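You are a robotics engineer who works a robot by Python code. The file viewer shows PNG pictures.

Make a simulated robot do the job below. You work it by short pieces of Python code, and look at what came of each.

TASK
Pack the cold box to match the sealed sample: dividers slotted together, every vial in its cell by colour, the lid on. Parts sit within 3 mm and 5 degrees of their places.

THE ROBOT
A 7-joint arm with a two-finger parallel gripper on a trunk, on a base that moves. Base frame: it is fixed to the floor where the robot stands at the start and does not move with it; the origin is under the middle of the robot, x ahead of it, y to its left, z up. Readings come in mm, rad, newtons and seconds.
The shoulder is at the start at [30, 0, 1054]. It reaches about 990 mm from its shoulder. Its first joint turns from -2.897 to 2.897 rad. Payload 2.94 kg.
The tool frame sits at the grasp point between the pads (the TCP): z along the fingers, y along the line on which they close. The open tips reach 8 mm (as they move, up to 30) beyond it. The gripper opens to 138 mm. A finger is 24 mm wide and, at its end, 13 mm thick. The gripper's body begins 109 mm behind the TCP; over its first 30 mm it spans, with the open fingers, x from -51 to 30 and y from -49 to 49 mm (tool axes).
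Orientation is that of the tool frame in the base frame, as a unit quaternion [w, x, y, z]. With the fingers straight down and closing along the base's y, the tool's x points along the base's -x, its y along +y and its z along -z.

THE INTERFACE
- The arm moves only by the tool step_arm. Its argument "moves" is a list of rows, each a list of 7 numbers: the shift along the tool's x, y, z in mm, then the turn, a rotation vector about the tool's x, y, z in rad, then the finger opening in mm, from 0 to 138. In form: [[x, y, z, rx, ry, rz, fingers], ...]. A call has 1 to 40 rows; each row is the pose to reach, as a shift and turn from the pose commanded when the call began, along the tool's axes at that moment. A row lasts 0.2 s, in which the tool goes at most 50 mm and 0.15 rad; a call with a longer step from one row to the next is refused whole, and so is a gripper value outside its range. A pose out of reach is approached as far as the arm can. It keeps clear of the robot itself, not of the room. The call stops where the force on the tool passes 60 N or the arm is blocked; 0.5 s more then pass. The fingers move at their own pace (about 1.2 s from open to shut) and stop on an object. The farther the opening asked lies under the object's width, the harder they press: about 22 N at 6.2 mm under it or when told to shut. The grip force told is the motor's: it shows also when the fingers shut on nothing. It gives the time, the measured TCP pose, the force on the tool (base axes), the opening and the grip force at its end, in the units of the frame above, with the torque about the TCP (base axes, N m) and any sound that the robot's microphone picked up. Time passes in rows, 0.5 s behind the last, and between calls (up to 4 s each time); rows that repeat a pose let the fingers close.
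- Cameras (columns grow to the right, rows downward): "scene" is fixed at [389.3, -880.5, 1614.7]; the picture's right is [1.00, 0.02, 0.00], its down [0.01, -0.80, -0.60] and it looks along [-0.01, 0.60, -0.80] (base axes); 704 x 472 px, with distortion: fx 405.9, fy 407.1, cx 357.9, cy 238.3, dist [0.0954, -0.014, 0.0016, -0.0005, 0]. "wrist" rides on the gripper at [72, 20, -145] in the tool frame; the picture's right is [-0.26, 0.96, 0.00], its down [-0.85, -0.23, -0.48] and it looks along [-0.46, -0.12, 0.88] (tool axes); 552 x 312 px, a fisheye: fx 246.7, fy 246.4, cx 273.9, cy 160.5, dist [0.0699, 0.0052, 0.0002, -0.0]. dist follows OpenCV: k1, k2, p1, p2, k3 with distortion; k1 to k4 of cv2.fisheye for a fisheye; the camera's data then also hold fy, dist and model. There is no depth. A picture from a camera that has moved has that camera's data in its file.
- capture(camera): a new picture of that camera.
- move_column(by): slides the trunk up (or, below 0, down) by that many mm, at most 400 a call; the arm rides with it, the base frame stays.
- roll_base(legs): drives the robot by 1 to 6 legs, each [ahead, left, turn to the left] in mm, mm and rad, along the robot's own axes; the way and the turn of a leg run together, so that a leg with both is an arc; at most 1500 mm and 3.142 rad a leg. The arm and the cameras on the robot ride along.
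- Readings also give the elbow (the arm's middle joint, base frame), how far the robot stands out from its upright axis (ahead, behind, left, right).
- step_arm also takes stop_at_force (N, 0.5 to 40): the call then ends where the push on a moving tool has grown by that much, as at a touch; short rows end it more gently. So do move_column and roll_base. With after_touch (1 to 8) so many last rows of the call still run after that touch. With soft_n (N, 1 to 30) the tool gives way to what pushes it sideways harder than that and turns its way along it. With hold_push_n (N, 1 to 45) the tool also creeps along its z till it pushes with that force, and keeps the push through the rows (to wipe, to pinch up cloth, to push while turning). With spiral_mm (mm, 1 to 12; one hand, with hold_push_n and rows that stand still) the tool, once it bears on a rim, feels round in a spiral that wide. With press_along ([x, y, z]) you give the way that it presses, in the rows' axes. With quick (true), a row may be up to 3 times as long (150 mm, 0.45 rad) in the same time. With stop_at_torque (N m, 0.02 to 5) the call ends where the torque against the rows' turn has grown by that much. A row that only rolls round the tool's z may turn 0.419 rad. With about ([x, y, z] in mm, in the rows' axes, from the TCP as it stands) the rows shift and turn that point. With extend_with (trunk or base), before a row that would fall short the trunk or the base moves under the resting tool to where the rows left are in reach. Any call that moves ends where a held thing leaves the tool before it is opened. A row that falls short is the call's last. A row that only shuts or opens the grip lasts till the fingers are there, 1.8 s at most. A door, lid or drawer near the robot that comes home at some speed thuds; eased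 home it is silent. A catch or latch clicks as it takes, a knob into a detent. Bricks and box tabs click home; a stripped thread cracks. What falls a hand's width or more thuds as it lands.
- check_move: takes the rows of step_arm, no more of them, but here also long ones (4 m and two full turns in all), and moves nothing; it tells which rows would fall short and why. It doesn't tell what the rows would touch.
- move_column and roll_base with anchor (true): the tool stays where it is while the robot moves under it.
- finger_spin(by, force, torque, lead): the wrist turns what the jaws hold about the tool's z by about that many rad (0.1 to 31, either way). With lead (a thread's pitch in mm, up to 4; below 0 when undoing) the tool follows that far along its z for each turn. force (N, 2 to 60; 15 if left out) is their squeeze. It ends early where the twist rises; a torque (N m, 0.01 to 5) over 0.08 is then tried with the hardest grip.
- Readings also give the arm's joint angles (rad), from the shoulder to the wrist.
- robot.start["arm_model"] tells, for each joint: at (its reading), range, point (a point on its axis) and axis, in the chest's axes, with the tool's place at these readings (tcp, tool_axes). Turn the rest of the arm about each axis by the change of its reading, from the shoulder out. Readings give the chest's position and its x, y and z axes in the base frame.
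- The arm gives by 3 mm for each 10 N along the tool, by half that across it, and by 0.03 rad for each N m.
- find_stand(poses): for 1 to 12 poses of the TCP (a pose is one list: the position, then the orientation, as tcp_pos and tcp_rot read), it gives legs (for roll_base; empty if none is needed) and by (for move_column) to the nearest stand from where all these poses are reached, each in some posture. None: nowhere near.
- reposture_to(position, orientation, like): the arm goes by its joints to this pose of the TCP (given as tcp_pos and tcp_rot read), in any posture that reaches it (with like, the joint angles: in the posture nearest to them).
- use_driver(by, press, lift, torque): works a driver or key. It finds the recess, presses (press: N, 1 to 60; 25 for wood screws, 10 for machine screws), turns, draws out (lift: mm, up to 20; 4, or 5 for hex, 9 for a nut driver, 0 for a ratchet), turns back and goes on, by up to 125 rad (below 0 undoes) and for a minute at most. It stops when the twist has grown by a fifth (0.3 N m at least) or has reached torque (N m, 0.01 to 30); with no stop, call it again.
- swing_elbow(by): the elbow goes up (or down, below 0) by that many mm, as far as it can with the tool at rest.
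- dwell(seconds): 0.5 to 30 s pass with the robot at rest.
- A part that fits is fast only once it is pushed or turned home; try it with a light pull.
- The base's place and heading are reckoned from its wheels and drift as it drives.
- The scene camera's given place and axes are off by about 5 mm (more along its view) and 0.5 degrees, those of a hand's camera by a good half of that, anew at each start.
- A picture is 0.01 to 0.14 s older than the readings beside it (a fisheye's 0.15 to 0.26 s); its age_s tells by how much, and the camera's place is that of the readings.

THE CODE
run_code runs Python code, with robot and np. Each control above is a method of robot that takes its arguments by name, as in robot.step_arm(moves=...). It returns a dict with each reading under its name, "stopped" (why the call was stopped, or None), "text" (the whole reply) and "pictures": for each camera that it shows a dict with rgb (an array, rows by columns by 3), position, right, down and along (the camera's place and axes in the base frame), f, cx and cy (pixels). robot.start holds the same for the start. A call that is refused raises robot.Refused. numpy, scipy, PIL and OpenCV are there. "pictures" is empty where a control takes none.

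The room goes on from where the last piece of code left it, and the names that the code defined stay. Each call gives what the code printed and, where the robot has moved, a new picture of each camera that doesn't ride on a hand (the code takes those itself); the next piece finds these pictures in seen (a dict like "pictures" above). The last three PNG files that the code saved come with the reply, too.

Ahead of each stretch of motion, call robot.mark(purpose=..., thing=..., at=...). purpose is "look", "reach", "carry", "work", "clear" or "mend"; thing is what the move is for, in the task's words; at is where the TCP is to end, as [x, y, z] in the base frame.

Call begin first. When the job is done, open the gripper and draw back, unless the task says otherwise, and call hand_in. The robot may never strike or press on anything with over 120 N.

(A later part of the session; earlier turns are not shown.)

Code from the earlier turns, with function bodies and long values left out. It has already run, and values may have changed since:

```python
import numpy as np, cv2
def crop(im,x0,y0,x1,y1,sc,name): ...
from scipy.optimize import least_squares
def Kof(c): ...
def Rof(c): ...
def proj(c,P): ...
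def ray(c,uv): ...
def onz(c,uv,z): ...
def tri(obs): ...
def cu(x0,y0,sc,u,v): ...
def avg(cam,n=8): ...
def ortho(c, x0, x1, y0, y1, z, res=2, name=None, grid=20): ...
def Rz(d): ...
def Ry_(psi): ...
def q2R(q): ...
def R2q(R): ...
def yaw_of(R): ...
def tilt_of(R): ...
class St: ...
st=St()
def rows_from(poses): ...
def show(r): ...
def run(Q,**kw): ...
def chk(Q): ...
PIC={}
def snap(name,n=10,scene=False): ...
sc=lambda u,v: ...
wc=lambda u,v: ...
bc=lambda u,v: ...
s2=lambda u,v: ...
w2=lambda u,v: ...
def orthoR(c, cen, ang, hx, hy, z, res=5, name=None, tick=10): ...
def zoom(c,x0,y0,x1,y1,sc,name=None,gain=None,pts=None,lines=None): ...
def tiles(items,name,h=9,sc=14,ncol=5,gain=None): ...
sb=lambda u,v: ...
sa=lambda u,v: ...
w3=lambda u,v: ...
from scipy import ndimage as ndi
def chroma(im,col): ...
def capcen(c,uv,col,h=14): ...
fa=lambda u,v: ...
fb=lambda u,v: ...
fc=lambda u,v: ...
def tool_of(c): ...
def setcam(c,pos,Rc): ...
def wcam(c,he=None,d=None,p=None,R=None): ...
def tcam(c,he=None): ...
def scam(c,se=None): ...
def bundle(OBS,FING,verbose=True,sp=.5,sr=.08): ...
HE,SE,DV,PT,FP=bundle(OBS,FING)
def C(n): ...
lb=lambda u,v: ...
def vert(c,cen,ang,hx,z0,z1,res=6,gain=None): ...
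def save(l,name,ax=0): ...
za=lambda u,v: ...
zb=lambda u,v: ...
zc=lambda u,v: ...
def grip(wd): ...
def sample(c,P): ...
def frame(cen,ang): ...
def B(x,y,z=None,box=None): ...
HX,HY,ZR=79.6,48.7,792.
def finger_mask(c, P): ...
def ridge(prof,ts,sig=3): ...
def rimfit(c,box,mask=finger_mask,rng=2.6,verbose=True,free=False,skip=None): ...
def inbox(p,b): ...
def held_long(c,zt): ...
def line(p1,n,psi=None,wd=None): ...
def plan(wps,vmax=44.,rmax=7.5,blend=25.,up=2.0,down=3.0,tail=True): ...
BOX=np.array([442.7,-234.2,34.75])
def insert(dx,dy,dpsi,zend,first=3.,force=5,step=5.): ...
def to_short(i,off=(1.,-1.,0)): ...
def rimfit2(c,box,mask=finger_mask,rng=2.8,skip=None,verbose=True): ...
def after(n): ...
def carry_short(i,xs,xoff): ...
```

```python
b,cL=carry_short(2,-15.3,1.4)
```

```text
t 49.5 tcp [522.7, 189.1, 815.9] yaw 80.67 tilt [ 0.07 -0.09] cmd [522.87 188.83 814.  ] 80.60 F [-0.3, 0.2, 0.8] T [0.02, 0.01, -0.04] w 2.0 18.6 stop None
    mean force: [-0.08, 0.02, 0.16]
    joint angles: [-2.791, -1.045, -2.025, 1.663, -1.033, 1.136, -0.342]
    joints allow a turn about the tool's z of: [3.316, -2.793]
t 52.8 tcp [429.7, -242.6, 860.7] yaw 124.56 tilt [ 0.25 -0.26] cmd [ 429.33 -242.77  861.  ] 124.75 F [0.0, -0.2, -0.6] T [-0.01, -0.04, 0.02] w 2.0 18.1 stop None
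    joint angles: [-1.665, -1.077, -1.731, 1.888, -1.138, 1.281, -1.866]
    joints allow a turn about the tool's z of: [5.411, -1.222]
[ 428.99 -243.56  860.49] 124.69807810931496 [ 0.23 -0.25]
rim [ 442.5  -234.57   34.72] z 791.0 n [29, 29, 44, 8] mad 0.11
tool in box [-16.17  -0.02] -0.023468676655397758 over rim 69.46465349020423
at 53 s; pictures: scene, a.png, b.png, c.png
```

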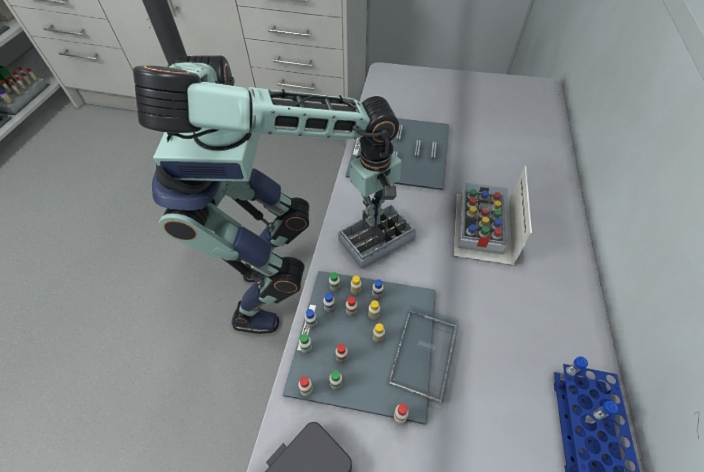

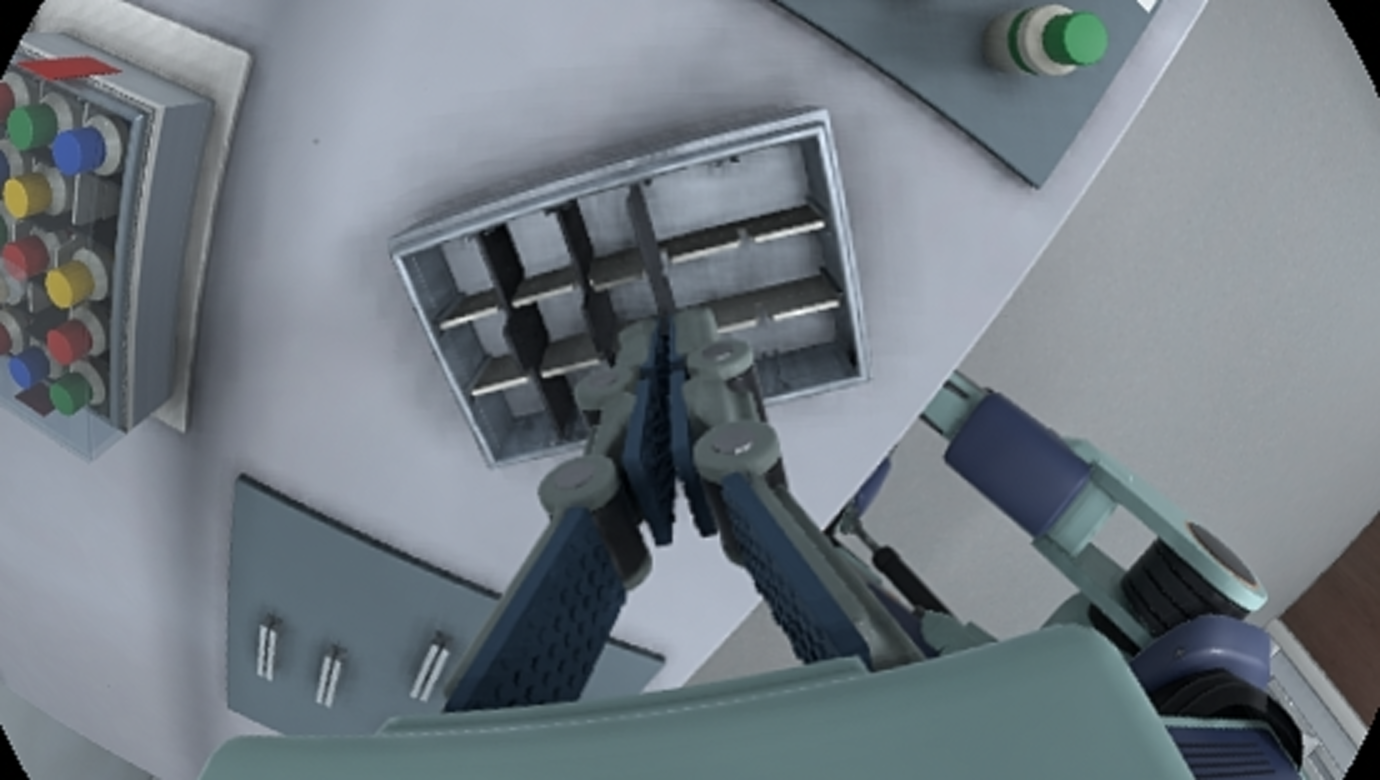

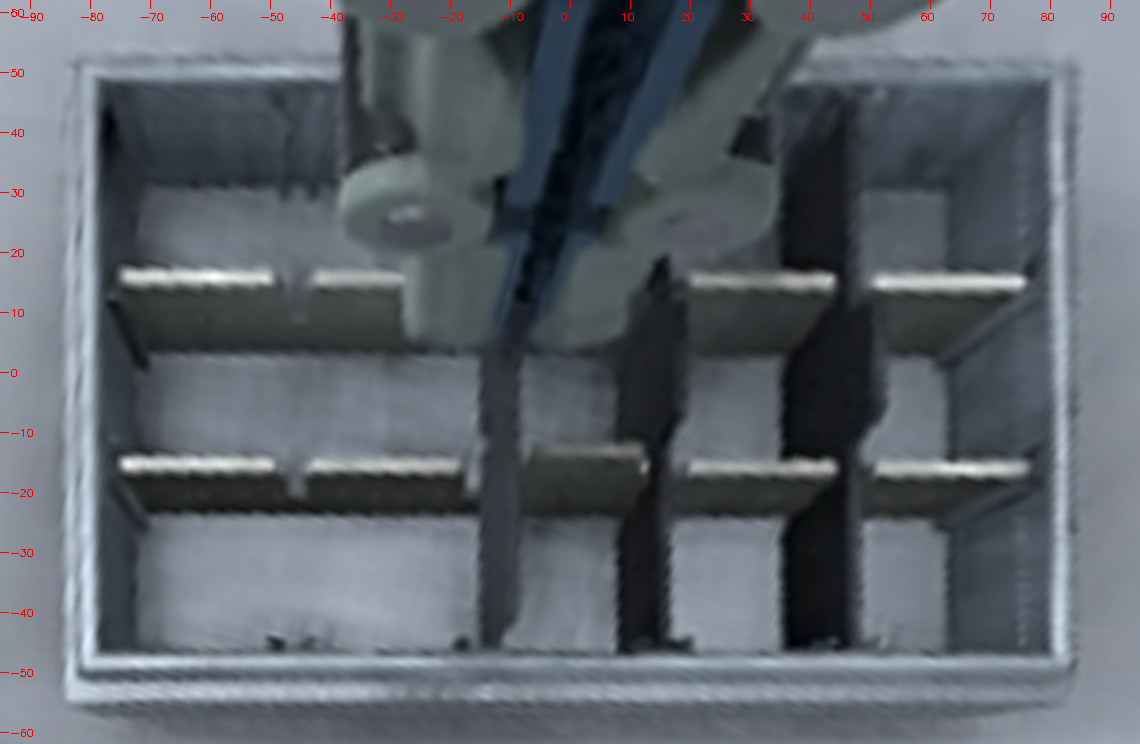

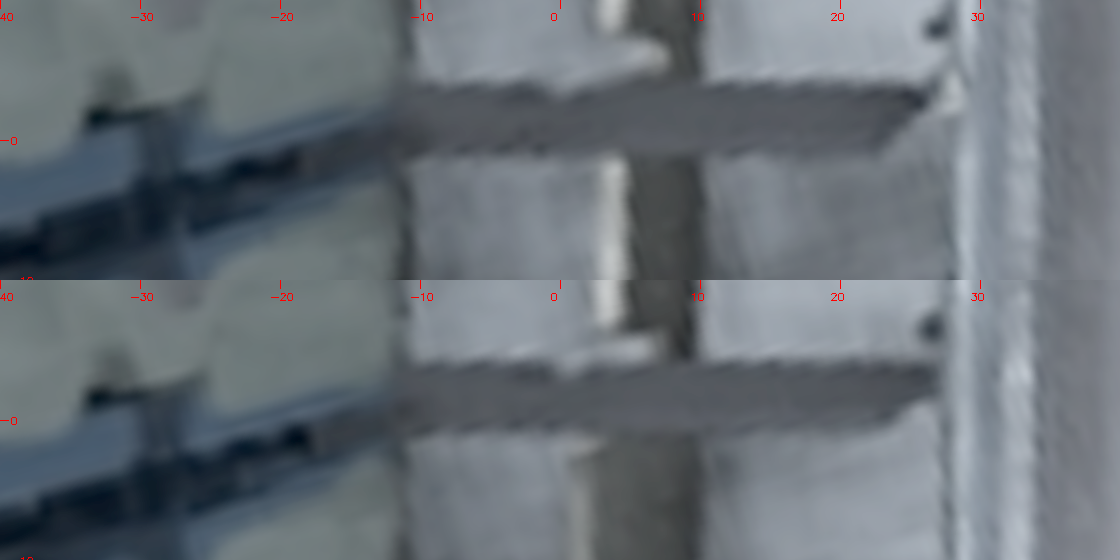

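```python
r=insert(.9,1.3,0,811.5)
b,z=after('S2e')
```

```text
t 56.0 tcp [428.2, -240.1, 815.8] yaw 124.46 tilt [ 0.25 -0.26] cmd [ 429.33 -241.19  811.5 ] 124.75 F [-0.3, 0.1, 0.0] T [0.01, -0.01, -0.02] w 2.0 18.6 stop stopped in row 12: the force on the tool changed by as much as was asked; the commanded pose now lies on the row's line, as far along as the tool got
    joint angles: [-1.696, -1.129, -1.815, 1.913, -1.216, 1.211, -1.826]
    joints allow a turn about the tool's z of: [5.236, -1.222]
    stopped in row 12: the force on the tool changed by as much as was asked; the commanded pose now lies on the row's line, as far along as the tool got
[ 428.06 -238.42  815.03] 124.63193331987314 [ 0.27 -0.29]
rim [ 444.49 -236.24   34.63] z 793.0 n [29, 29, 50, 0] mad 0.07
tool in box [-14.72   7.27] height over rim 22.0
at 56 s; pictures: scene, a.png, b.png
```

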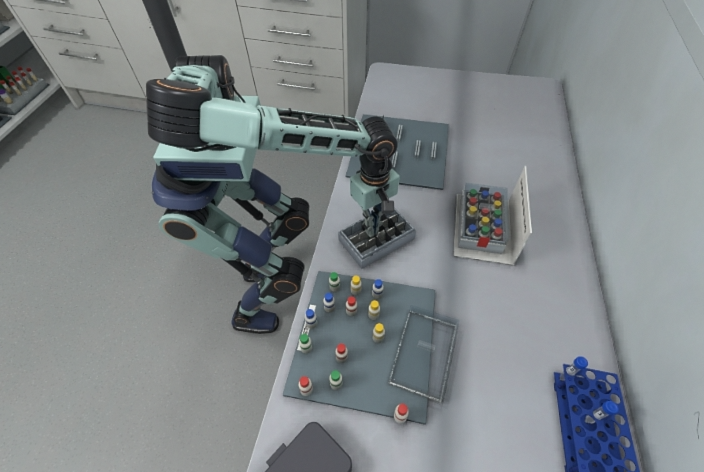

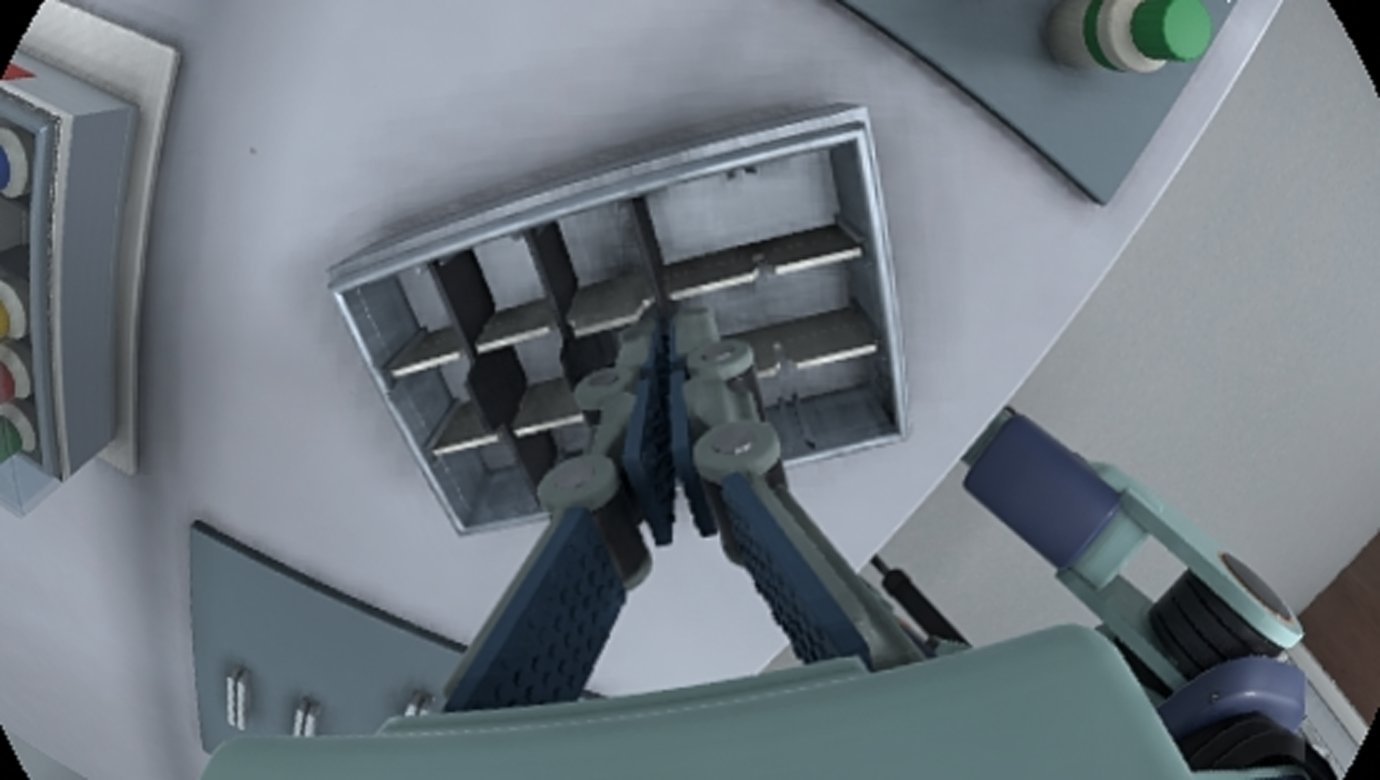

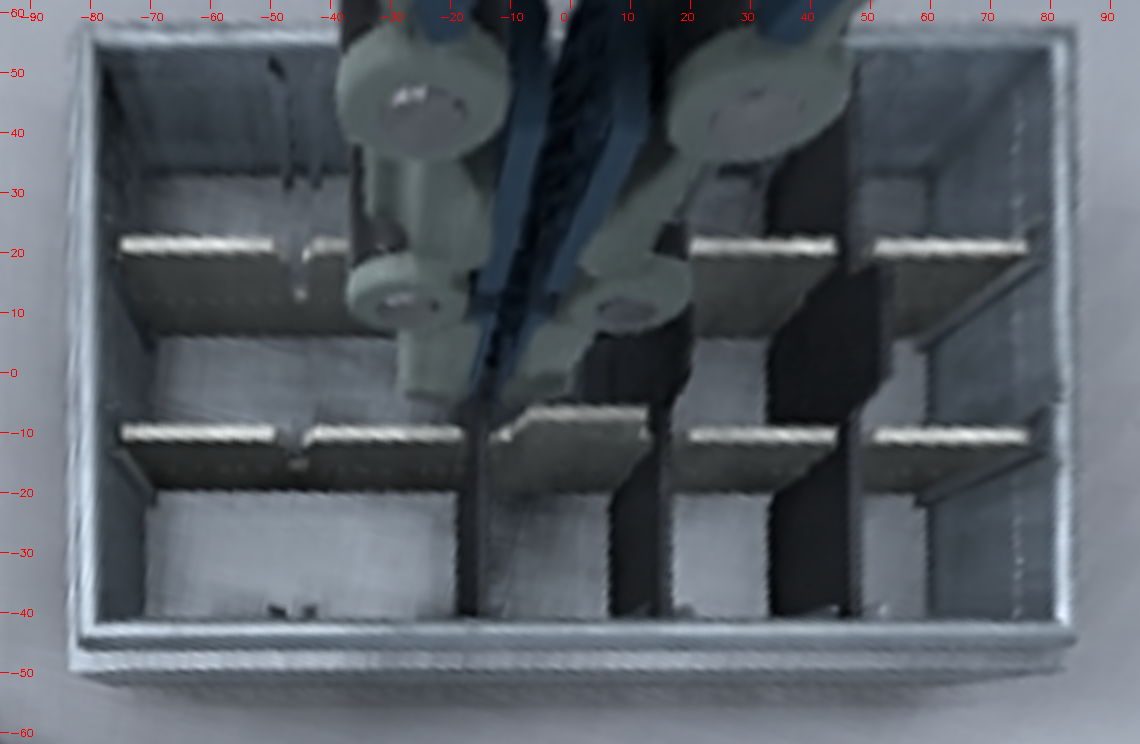

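```python
def rimsearch(c,box,mask=finger_mask,R_=5):
    f=frame(box,box[2]);ts=np.arange(-R_-4,R_+4.01,.25);out=[]
    for ax in (0,1):
        tot=0
        for sg in (-1,1):
            L=HY if ax==0 else HX
            U,T=np.meshgrid(np.arange(-L+8,L-7,1.),ts)
            P=f(sg*HX+T,U,ZR+0*T) if ax==0 else f(U,sg*HY+T,ZR+0*T)
            ok=~mask(c,P[[0,-1]]).any(0) if mask else np.ones(P.shape[1],bool)
            if ok.sum()<3: continue
            pr=sample(c,P)[:,ok].mean(1)
            tot=tot+np.clip(-ndi.gaussian_filter1d(pr,4,order=2),-.5,1.2)*min(1,ok.sum()/15)
        tot=np.where(np.abs(ts)<=R_,tot,-9);out.append(ts[np.argmax(tot)])
    return np.r_[f(out[0],out[1],0)[:2],box[2]]
_rf=rimfit2
def rimfit2(c,box,mask=finger_mask,skip=None,verbose=True):
    return _rf(c,rimsearch(c,np.array(box,float),mask),mask,2.2,skip,verbose)
cL=C('S2e');b,z=rimfit2(cL,BOX);print(inbox(cL['tp']+cL['tR']@[0,0,40],b))
c=to_short(3,(.6,-1.6,0.))
```

```text
rim [ 441.38 -231.78   34.74] z 792.9 n [29, 29, 50, 7] mad 0.08
[-14.69   1.86]
t 56.5 tcp [428.2, -240.1, 815.7] yaw 124.46 tilt [ 0.2  -0.11] cmd [ 429.33 -241.19  815.5 ] 124.75 F [-0.1, 0.2, 0.3] T [0.0, -0.02, -0.01] w 14.2 0.1 stop None
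    mean force: [-0.07, 0.13, 0.38]
    joint angles: [-1.696, -1.129, -1.815, 1.913, -1.216, 1.211, -1.826]
    joints allow a turn about the tool's z of: [5.236, -1.222]
t 60.0 tcp [461.4, 197.7, 811.6] yaw 80.76 tilt [-0.03 -0.32] cmd [462.98 198.38 813.5 ] 80.60 F [-0.1, -0.5, -0.8] T [-0.01, 0.01, -0.02] w 14.9 0.0 stop None
    joint angles: [-2.772, -0.965, -2.012, 1.869, -1.037, 1.047, -0.199]
    joints allow a turn about the tool's z of: [3.316, -2.967]
[461.16 199.75 811.27] 80.84714056171302 [-0.03 -0.35]
at 60 s; pictures: scene, b.png, a.png
```

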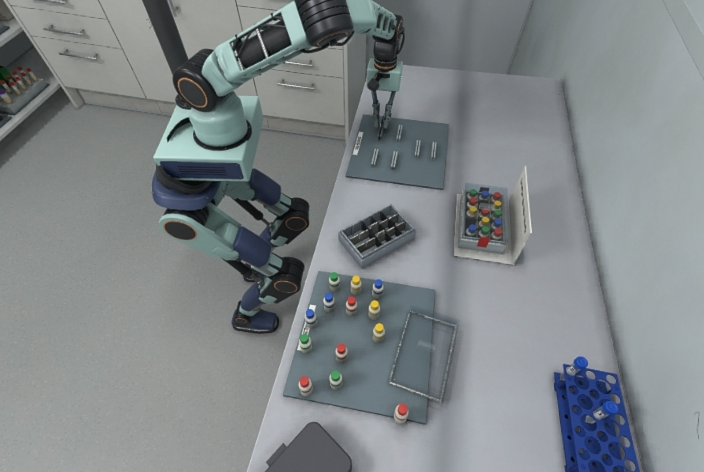

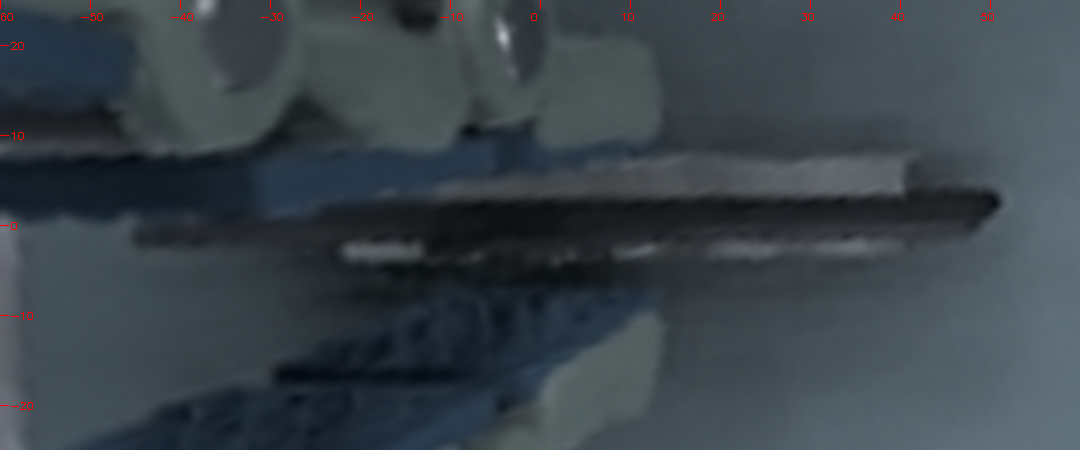

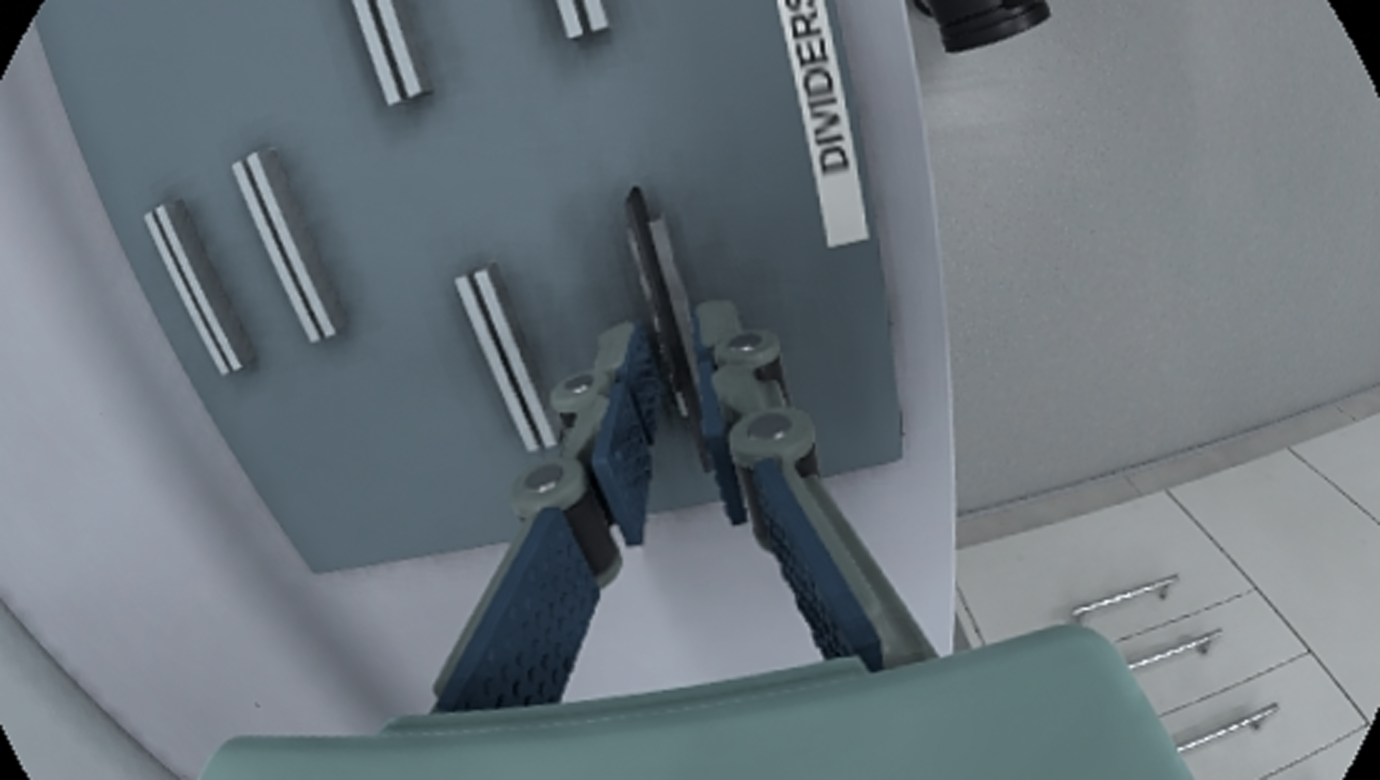

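```python
b,cL=carry_short(3,-46.2,1.6)
```

```text
t 60.8 tcp [461.7, 197.6, 811.6] yaw 80.67 tilt [ 0.14 -0.34] cmd [462.98 198.38 813.5 ] 80.60 F [0.3, -0.4, -1.1] T [-0.01, -0.04, 0.01] w 2.2 18.2 stop None
    mean force: [0.19, 0.15, 0.34]
    joint angles: [-2.772, -0.963, -2.012, 1.869, -1.037, 1.047, -0.197]
    joints allow a turn about the tool's z of: [3.316, -2.967]
t 64.5 tcp [403.5, -258.5, 859.7] yaw 124.56 tilt [ 0.1  -0.31] cmd [ 403.83 -260.22  861.  ] 124.75 F [-1.0, 0.0, -0.1] T [-0.01, -0.03, -0.01] w 2.2 18.4 stop None
    joint angles: [-1.58, -1.086, -1.707, 1.93, -1.152, 1.288, -1.901]
    joints allow a turn about the tool's z of: [5.411, -1.222]
[ 403.29 -259.79  859.9 ] 124.71114774659578 [ 0.2  -0.26]
rim [ 441.63 -234.09   34.7 ] z 792.4 n [18, 29, 44, 10] mad 0.09
tool in box [-46.14   0.39] 0.00655609954642955 over rim 67.451790293165
at 65 s; pictures: scene, a.png, b.png, c.png
```

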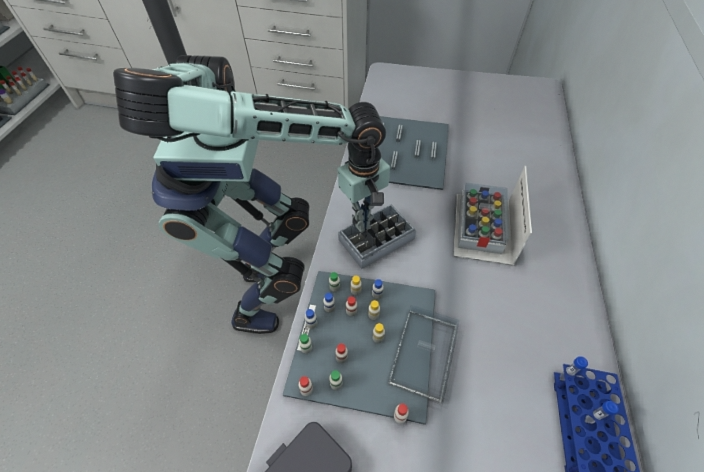

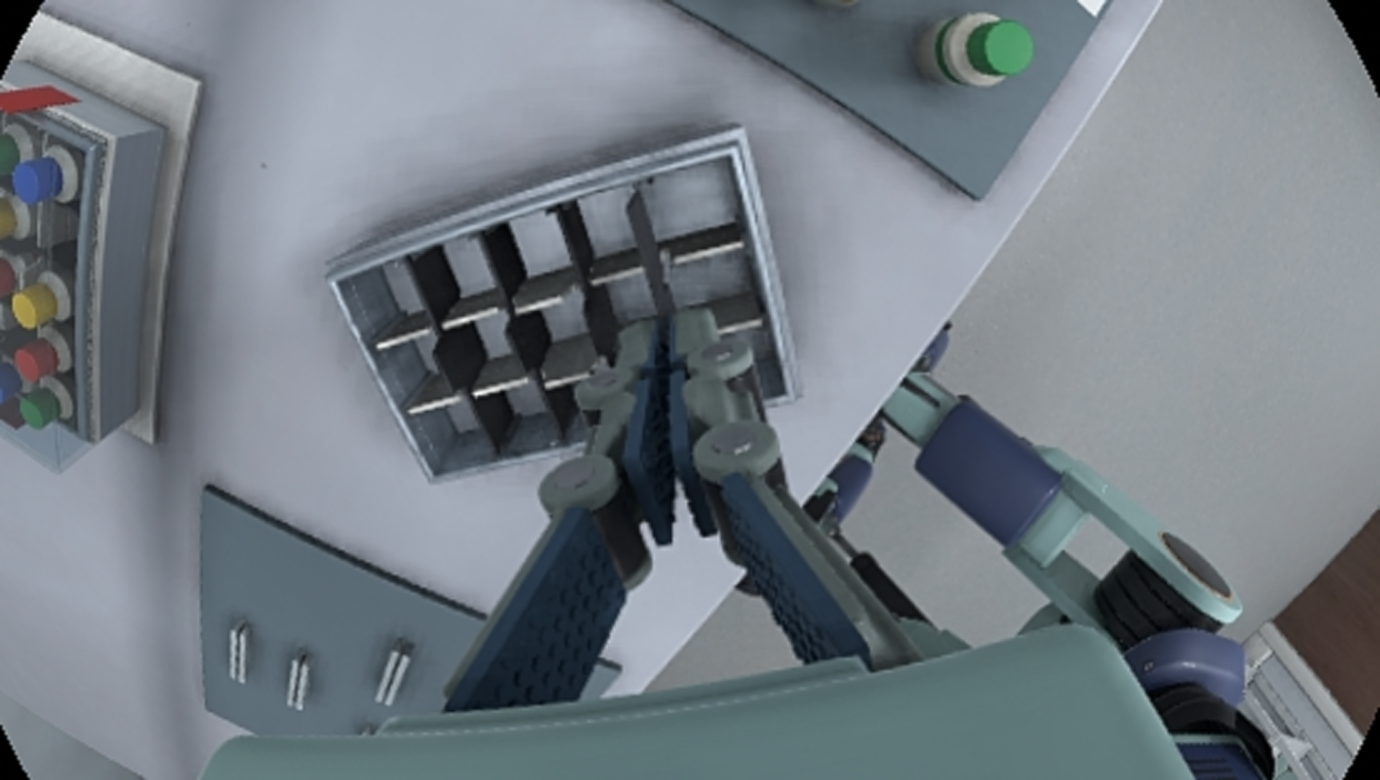

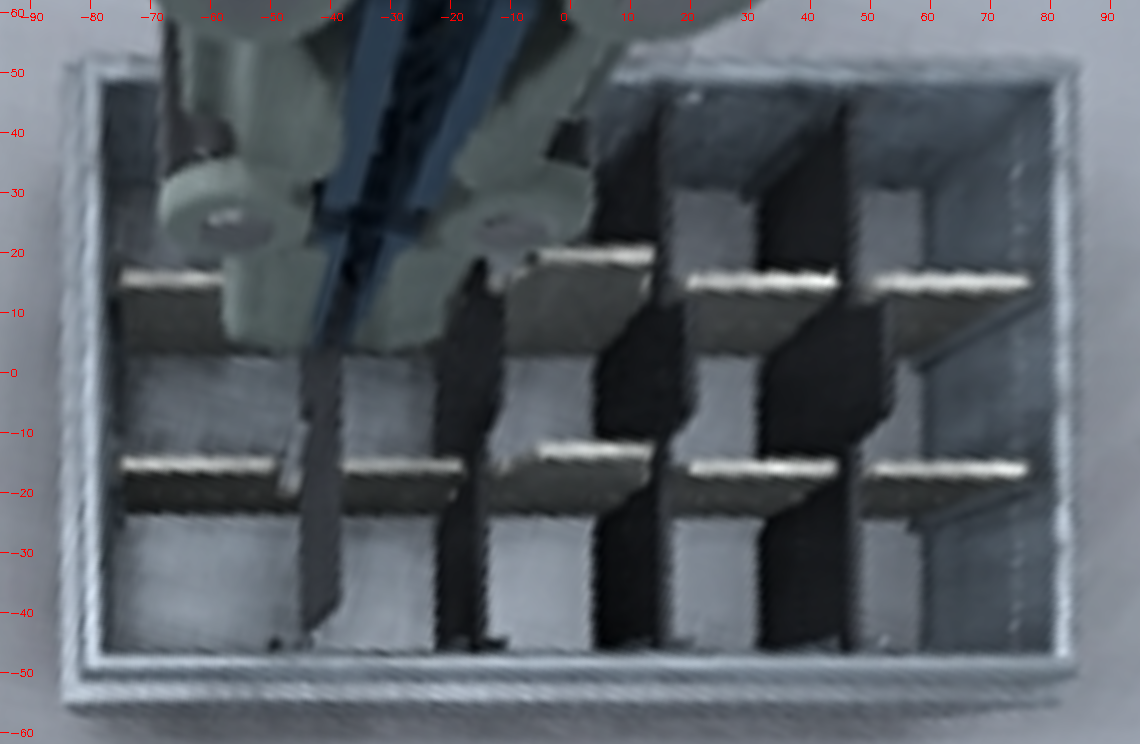

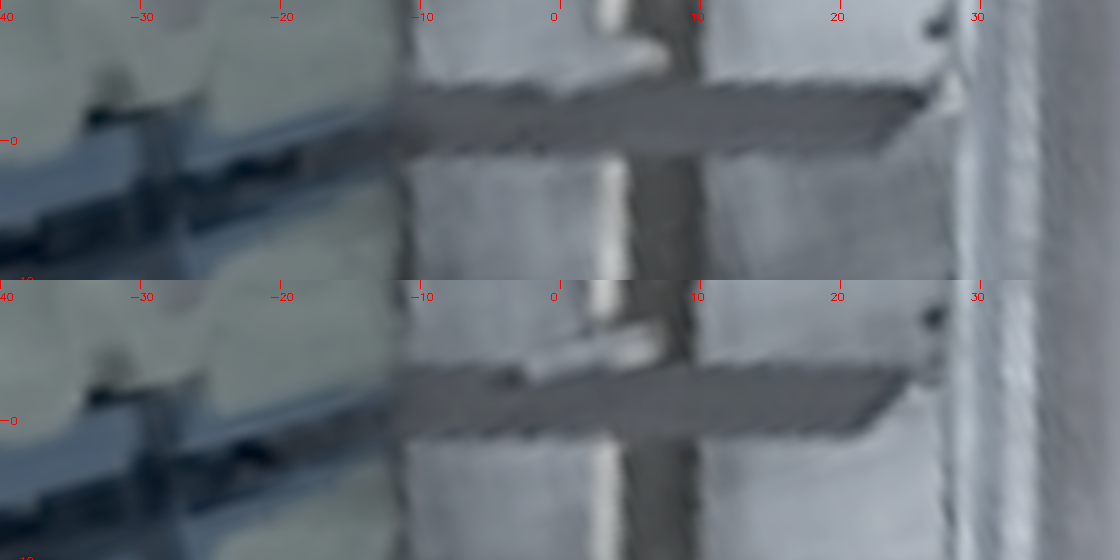

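```python
r=insert(0,-.5,0,809.)
b,z=after('S3e')
```

```text
t 67.7 tcp [404.0, -259.1, 812.1] yaw 124.56 tilt [ 0.1  -0.31] cmd [ 404.11 -260.63  809.  ] 124.75 F [0.4, 0.1, 0.4] T [-0.01, 0.0, 0.01] w 2.2 18.5 stop stopped in row 12: the force on the tool changed by as much as was asked; the commanded pose now lies on the row's line, as far along as the tool got
    joint angles: [-1.606, -1.157, -1.789, 1.95, -1.251, 1.23, -1.861]
    joints allow a turn about the tool's z of: [5.236, -1.222]
    stopped in row 12: the force on the tool changed by as much as was asked; the commanded pose now lies on the row's line, as far along as the tool got
[ 402.89 -260.38  811.88] 124.73592760193725 [ 0.13 -0.21]
rim [ 442.38 -232.53   34.73] z 791.4 n [12, 29, 50, 12] mad 0.09
tool in box [-48.33  -0.57] height over rim 20.5
at 68 s; pictures: scene, a.png, b.png
```

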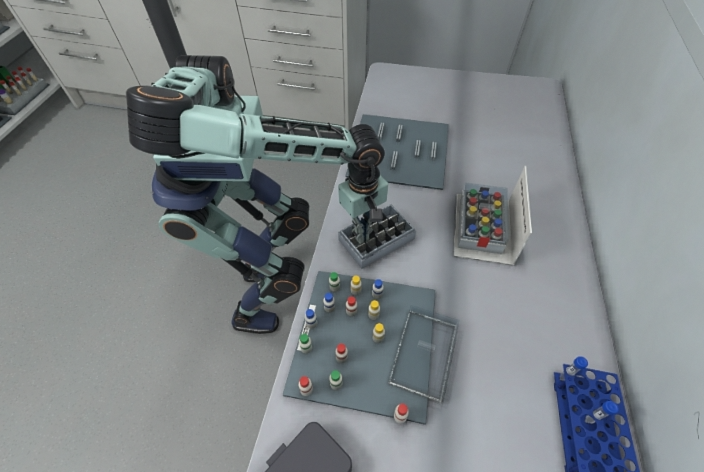

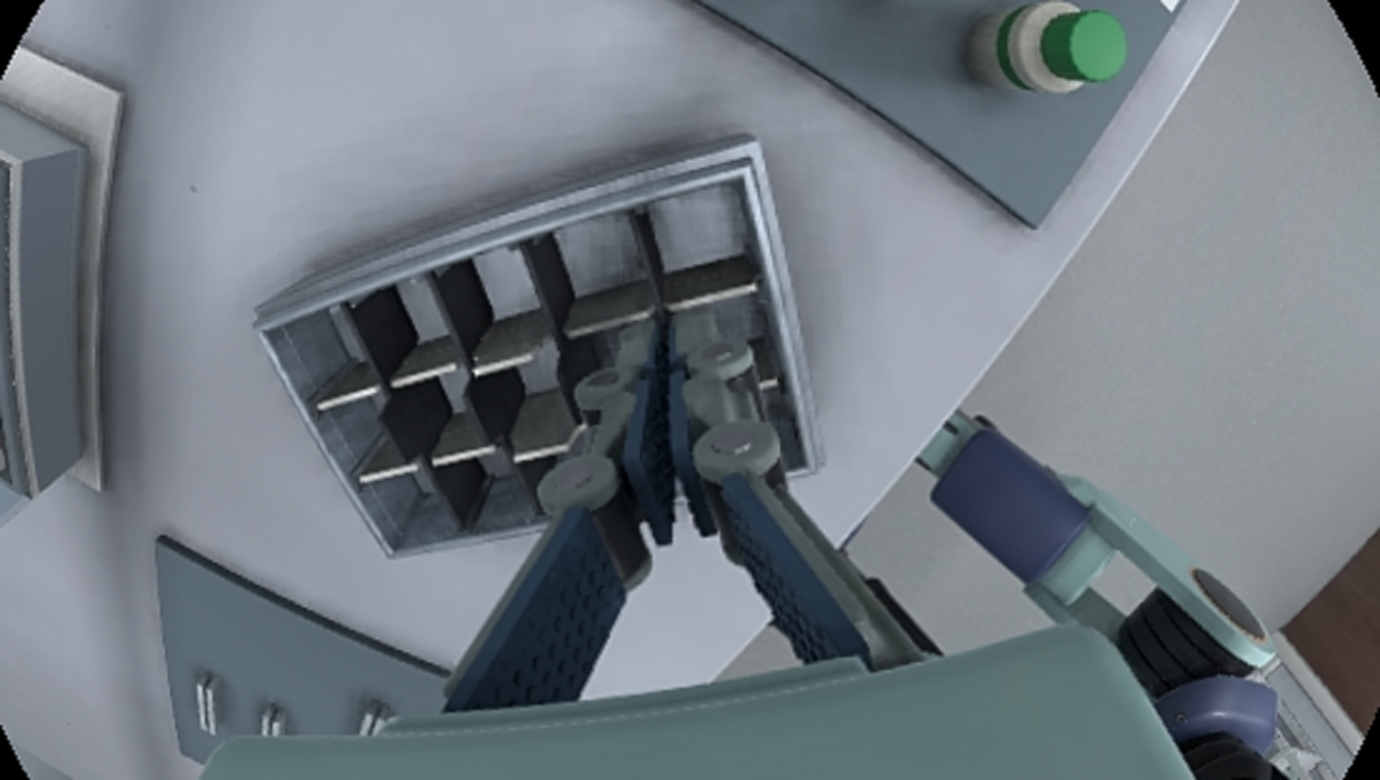

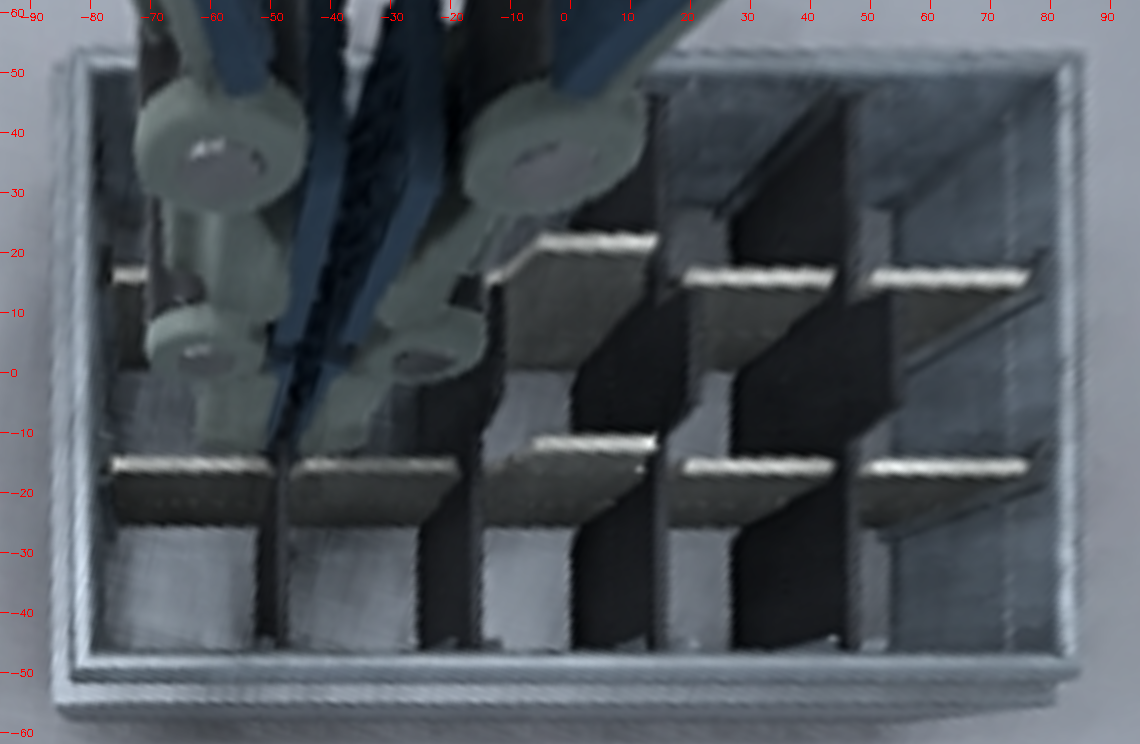

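```python
def circ(c,x,y,z,r,n=60):
    t=np.linspace(0,2*np.pi,n);return proj(c,np.c_[x+r*np.cos(t),y+r*np.sin(t),np.full(n,z)])
def hullpts(c,x,y,zt,h,r,n=72):
    uv=np.r_[circ(c,x,y,zt,r,n),circ(c,x,y,zt-h,r,n)].astype(np.float32)
    return cv2.convexHull(uv).reshape(-1,2).astype(float)
def cap_edges(c,x,y,zt,h,r,col,rng=3.):
    H=hullpts(c,x,y,zt,h,r);H=np.r_[H,H[:1]];S=np.r_[0,np.cumsum(np.linalg.norm(np.diff(H,axis=0),axis=1))]
    u=np.linspace(0,S[-1],49)[:-1];P=np.c_[np.interp(u,S,H[:,0]),np.interp(u,S,H[:,1])]
    T=np.roll(P,-1,0)-np.roll(P,1,0);N=np.c_[T[:,1],-T[:,0]];N/=np.linalg.norm(N,axis=1)[:,None]
    if ((P-P.mean(0))*N).sum()<0:N=-N
    f=c['rgb'].astype(np.float32);Rr,G,Bb=f[...,0],f[...,1],f[...,2]
    q={'r':Rr-(G+Bb)/2,'g':G-(Rr+Bb)/2,'b':Bb-(Rr+G)/2,'y':(Rr+G)/2-Bb}[col]
    ts=np.arange(-rng,rng+.01,.25);X=P[:,None]+ts[None,:,None]*N[:,None]
    pr=ndi.map_coordinates(q,[X[...,1],X[...,0]],order=1,mode='nearest');g=-ndi.gaussian_filter1d(pr,2.5,order=1,axis=1,mode='nearest')
    k=g.argmax(1);ok=(g.max(1)>2)&(k>0)&(k<len(ts)-1)&(P[:,0]>2)&(P[:,0]<c['rgb'].shape[1]-3)&(P[:,1]>2)&(P[:,1]<c['rgb'].shape[0]-3)
    return (P+ts[k][:,None]*N)[ok]
def sdist(H,E):
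    H=H.astype(np.float32).reshape(-1,1,2);return np.array([cv2.pointPolygonTest(H,(float(a),float(b)),True) for a,b in E])
def capfit(c,x,y,zt,h,r,col,free='xy',it=3):
    v=dict(x=x,y=y,z=zt,h=h,r=r)
    for i in range(it):
        E=cap_edges(c,v['x'],v['y'],v['z'],v['h'],v['r'],col,[6,3,2][min(i,2)])
        def res(p):
            u=dict(v);u.update({k:v[k]+d for k,d in zip(free,p)});return sdist(hullpts(c,u['x'],u['y'],u['z'],u['h'],u['r']),E)
        def jac(p): 
            return np.stack([(res(p+d*.1)-res(p-d*.1))/.2 for d in np.eye(len(free))],1)
        o=least_squares(res,np.zeros(len(free)),jac=jac,loss='cauchy',f_scale=.4)
        v.update({k:v[k]+d for k,d in zip(free,o.x)})
    return v,np.median(np.abs(o.fun)),len(E)
oo=[]
for n,k in [('L2e','b1'),('L1e','b1'),('L2e','y1'),('L2d','b1'),('S3e','g1'),('S3d','g1'),('S1e','g1'),('box0','y1')]:
    cL=C(n);P=PT['v_'+k];v,m,ne=capfit(cL,P[0],P[1],811,12,8.5,k[0],'xyhr',4);print(n,k,{a:round(b,2) for a,b in v.items()},round(m,2),ne)
    if n in('L2e','S3e','L1e'):
        u=proj(cL,[v['x'],v['y'],785])[0].astype(int);x0=max(u[0]-40,0);y0=max(u[1]-30,0)
        oo.append(zoom(cL,x0,y0,x0+80,y0+60,8,lines=[circ(cL,v['x'],v['y'],z_,r_) for z_,r_ in[(811,v['r']),(811-v['h'],v['r']),(754.7,12.5),(792,12.5)]]))
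save([np.hstack(oo[:2]),np.hstack(oo[2:4])],'a.png')
save([orthoR(C(n),(725,-180),80.6,95,62,811,5) for n in ('S0d','S0')],'b.png')
```

```text
L2e b1 {'x': np.float64(442.05), 'y': np.float64(-402.21), 'z': 811, 'h': np.float64(13.29), 'r': np.float64(8.64)} 0.01 48
L1e b1 {'x': np.float64(441.49), 'y': np.float64(-403.76), 'z': 811, 'h': np.float64(13.35), 'r': np.float64(8.69)} 0.02 48
L2e y1 {'x': np.float64(390.71), 'y': np.float64(-393.39), 'z': 811, 'h': np.float64(13.24), 'r': np.float64(8.7)} 0.03 48
L2d b1 {'x': np.float64(439.33), 'y': np.float64(-399.97), 'z': 811, 'h': np.float64(13.33), 'r': np.float64(8.41)} 0.02 48
S3e g1 {'x': np.float64(336.93), 'y': np.float64(-385.13), 'z': 811, 'h': np.float64(13.68), 'r': np.float64(8.68)} 0.01 33
S3d g1 {'x': np.float64(337.43), 'y': np.float64(-385.19), 'z': 811, 'h': np.float64(13.9), 'r': np.float64(8.5)} 0.18 37
S1e g1 {'x': np.float64(335.63), 'y': np.float64(-385.29), 'z': 811, 'h': np.float64(13.76), 'r': np.float64(8.66)} 0.03 25
box0 y1 {'x': np.float64(390.22), 'y': np.float64(-393.63), 'z': 811, 'h': np.float64(12.97), 'r': np.float64(8.54)} 0.03 48
at 68 s; pictures: a.png, b.png
```

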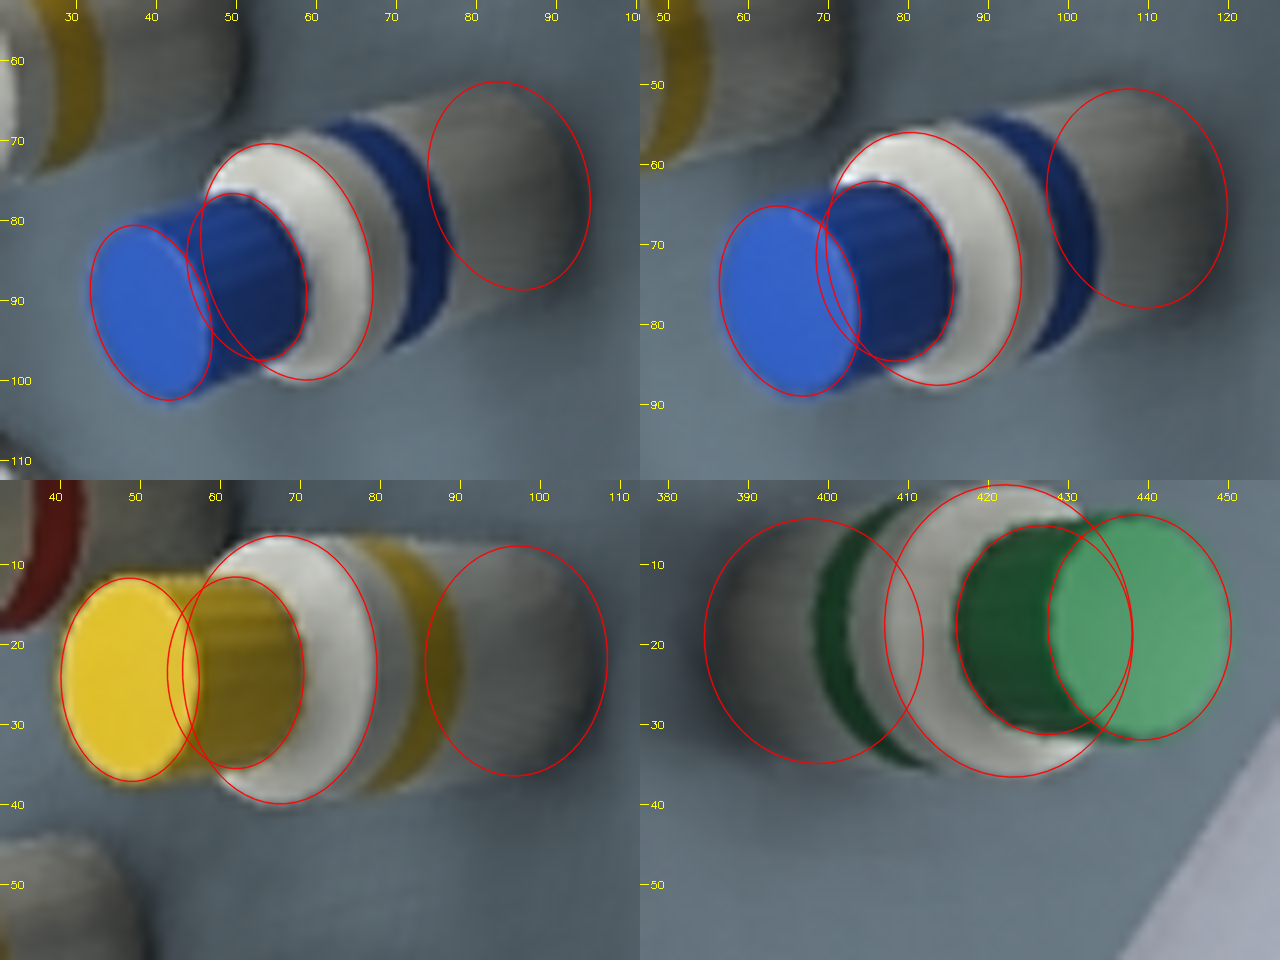

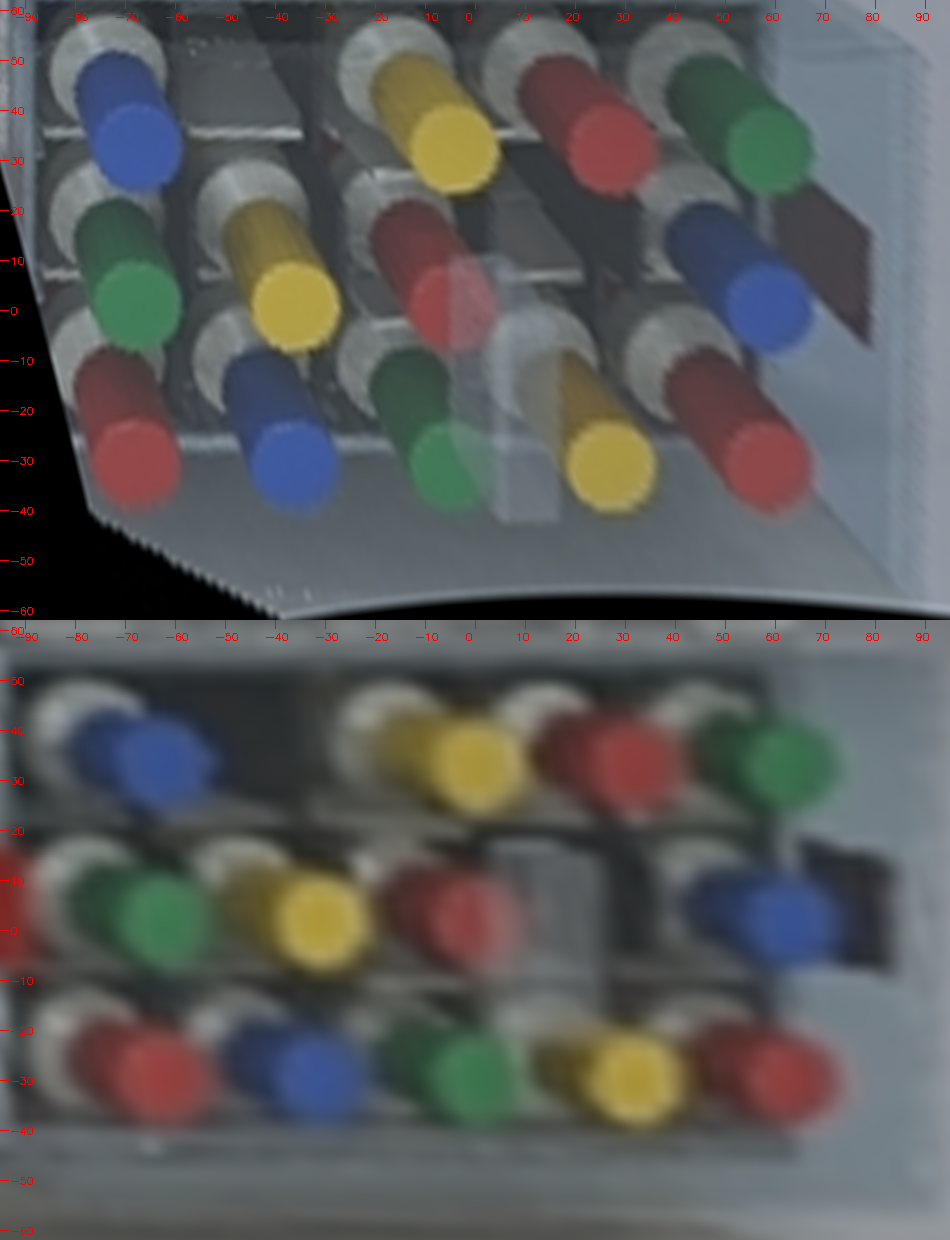

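```python
cW=C('W0')
for n,(u,v) in {'leg r foot':(362,236),'leg l foot':(893,195),'cab':(192,180),'bin':(250,312)}.items(): print(n,onz(cW,cu(0,0,2,u,v),0)[0])
print('edge',onz(cW,[cu(0,0,2,165,380),cu(0,0,2,600,345),cu(0,0,2,1080,303)],751))
q=lambda a:R2q(Ry_(a))
print(robot.find_stand(poses=[[482,-671,830,*q(80)],[482,-671,915,*q(80)],[545,-545,815,*q(-18)],[545,-545,900,*q(-18)],[475,-175,830,*q(125)],[374,-244,830,*q(-55)],[291,-480,830,*q(35)]])['text'])
cS=C('S0')
save([orthoR(cS,(545,-545),72,110,80,755,5),orthoR(C('box0'),(545,-545),72,110,80,755,5)],'a.png')
```

```text
leg r foot [ 242.54 -877.25    0.  ]
leg l foot [482.25 567.74   0.  ]
cab [  -71.83 -1307.69     0.  ]
bin [  352.04 -1333.45     0.  ]
edge [[ 173.95 -885.35  751.  ]
 [ 264.35 -318.48  751.  ]
 [ 397.11  400.43  751.  ]]
legs: [[0.0, -375.0, 0.0]]
by: 0.0
at 68 s; pictures: scene, a.png
```

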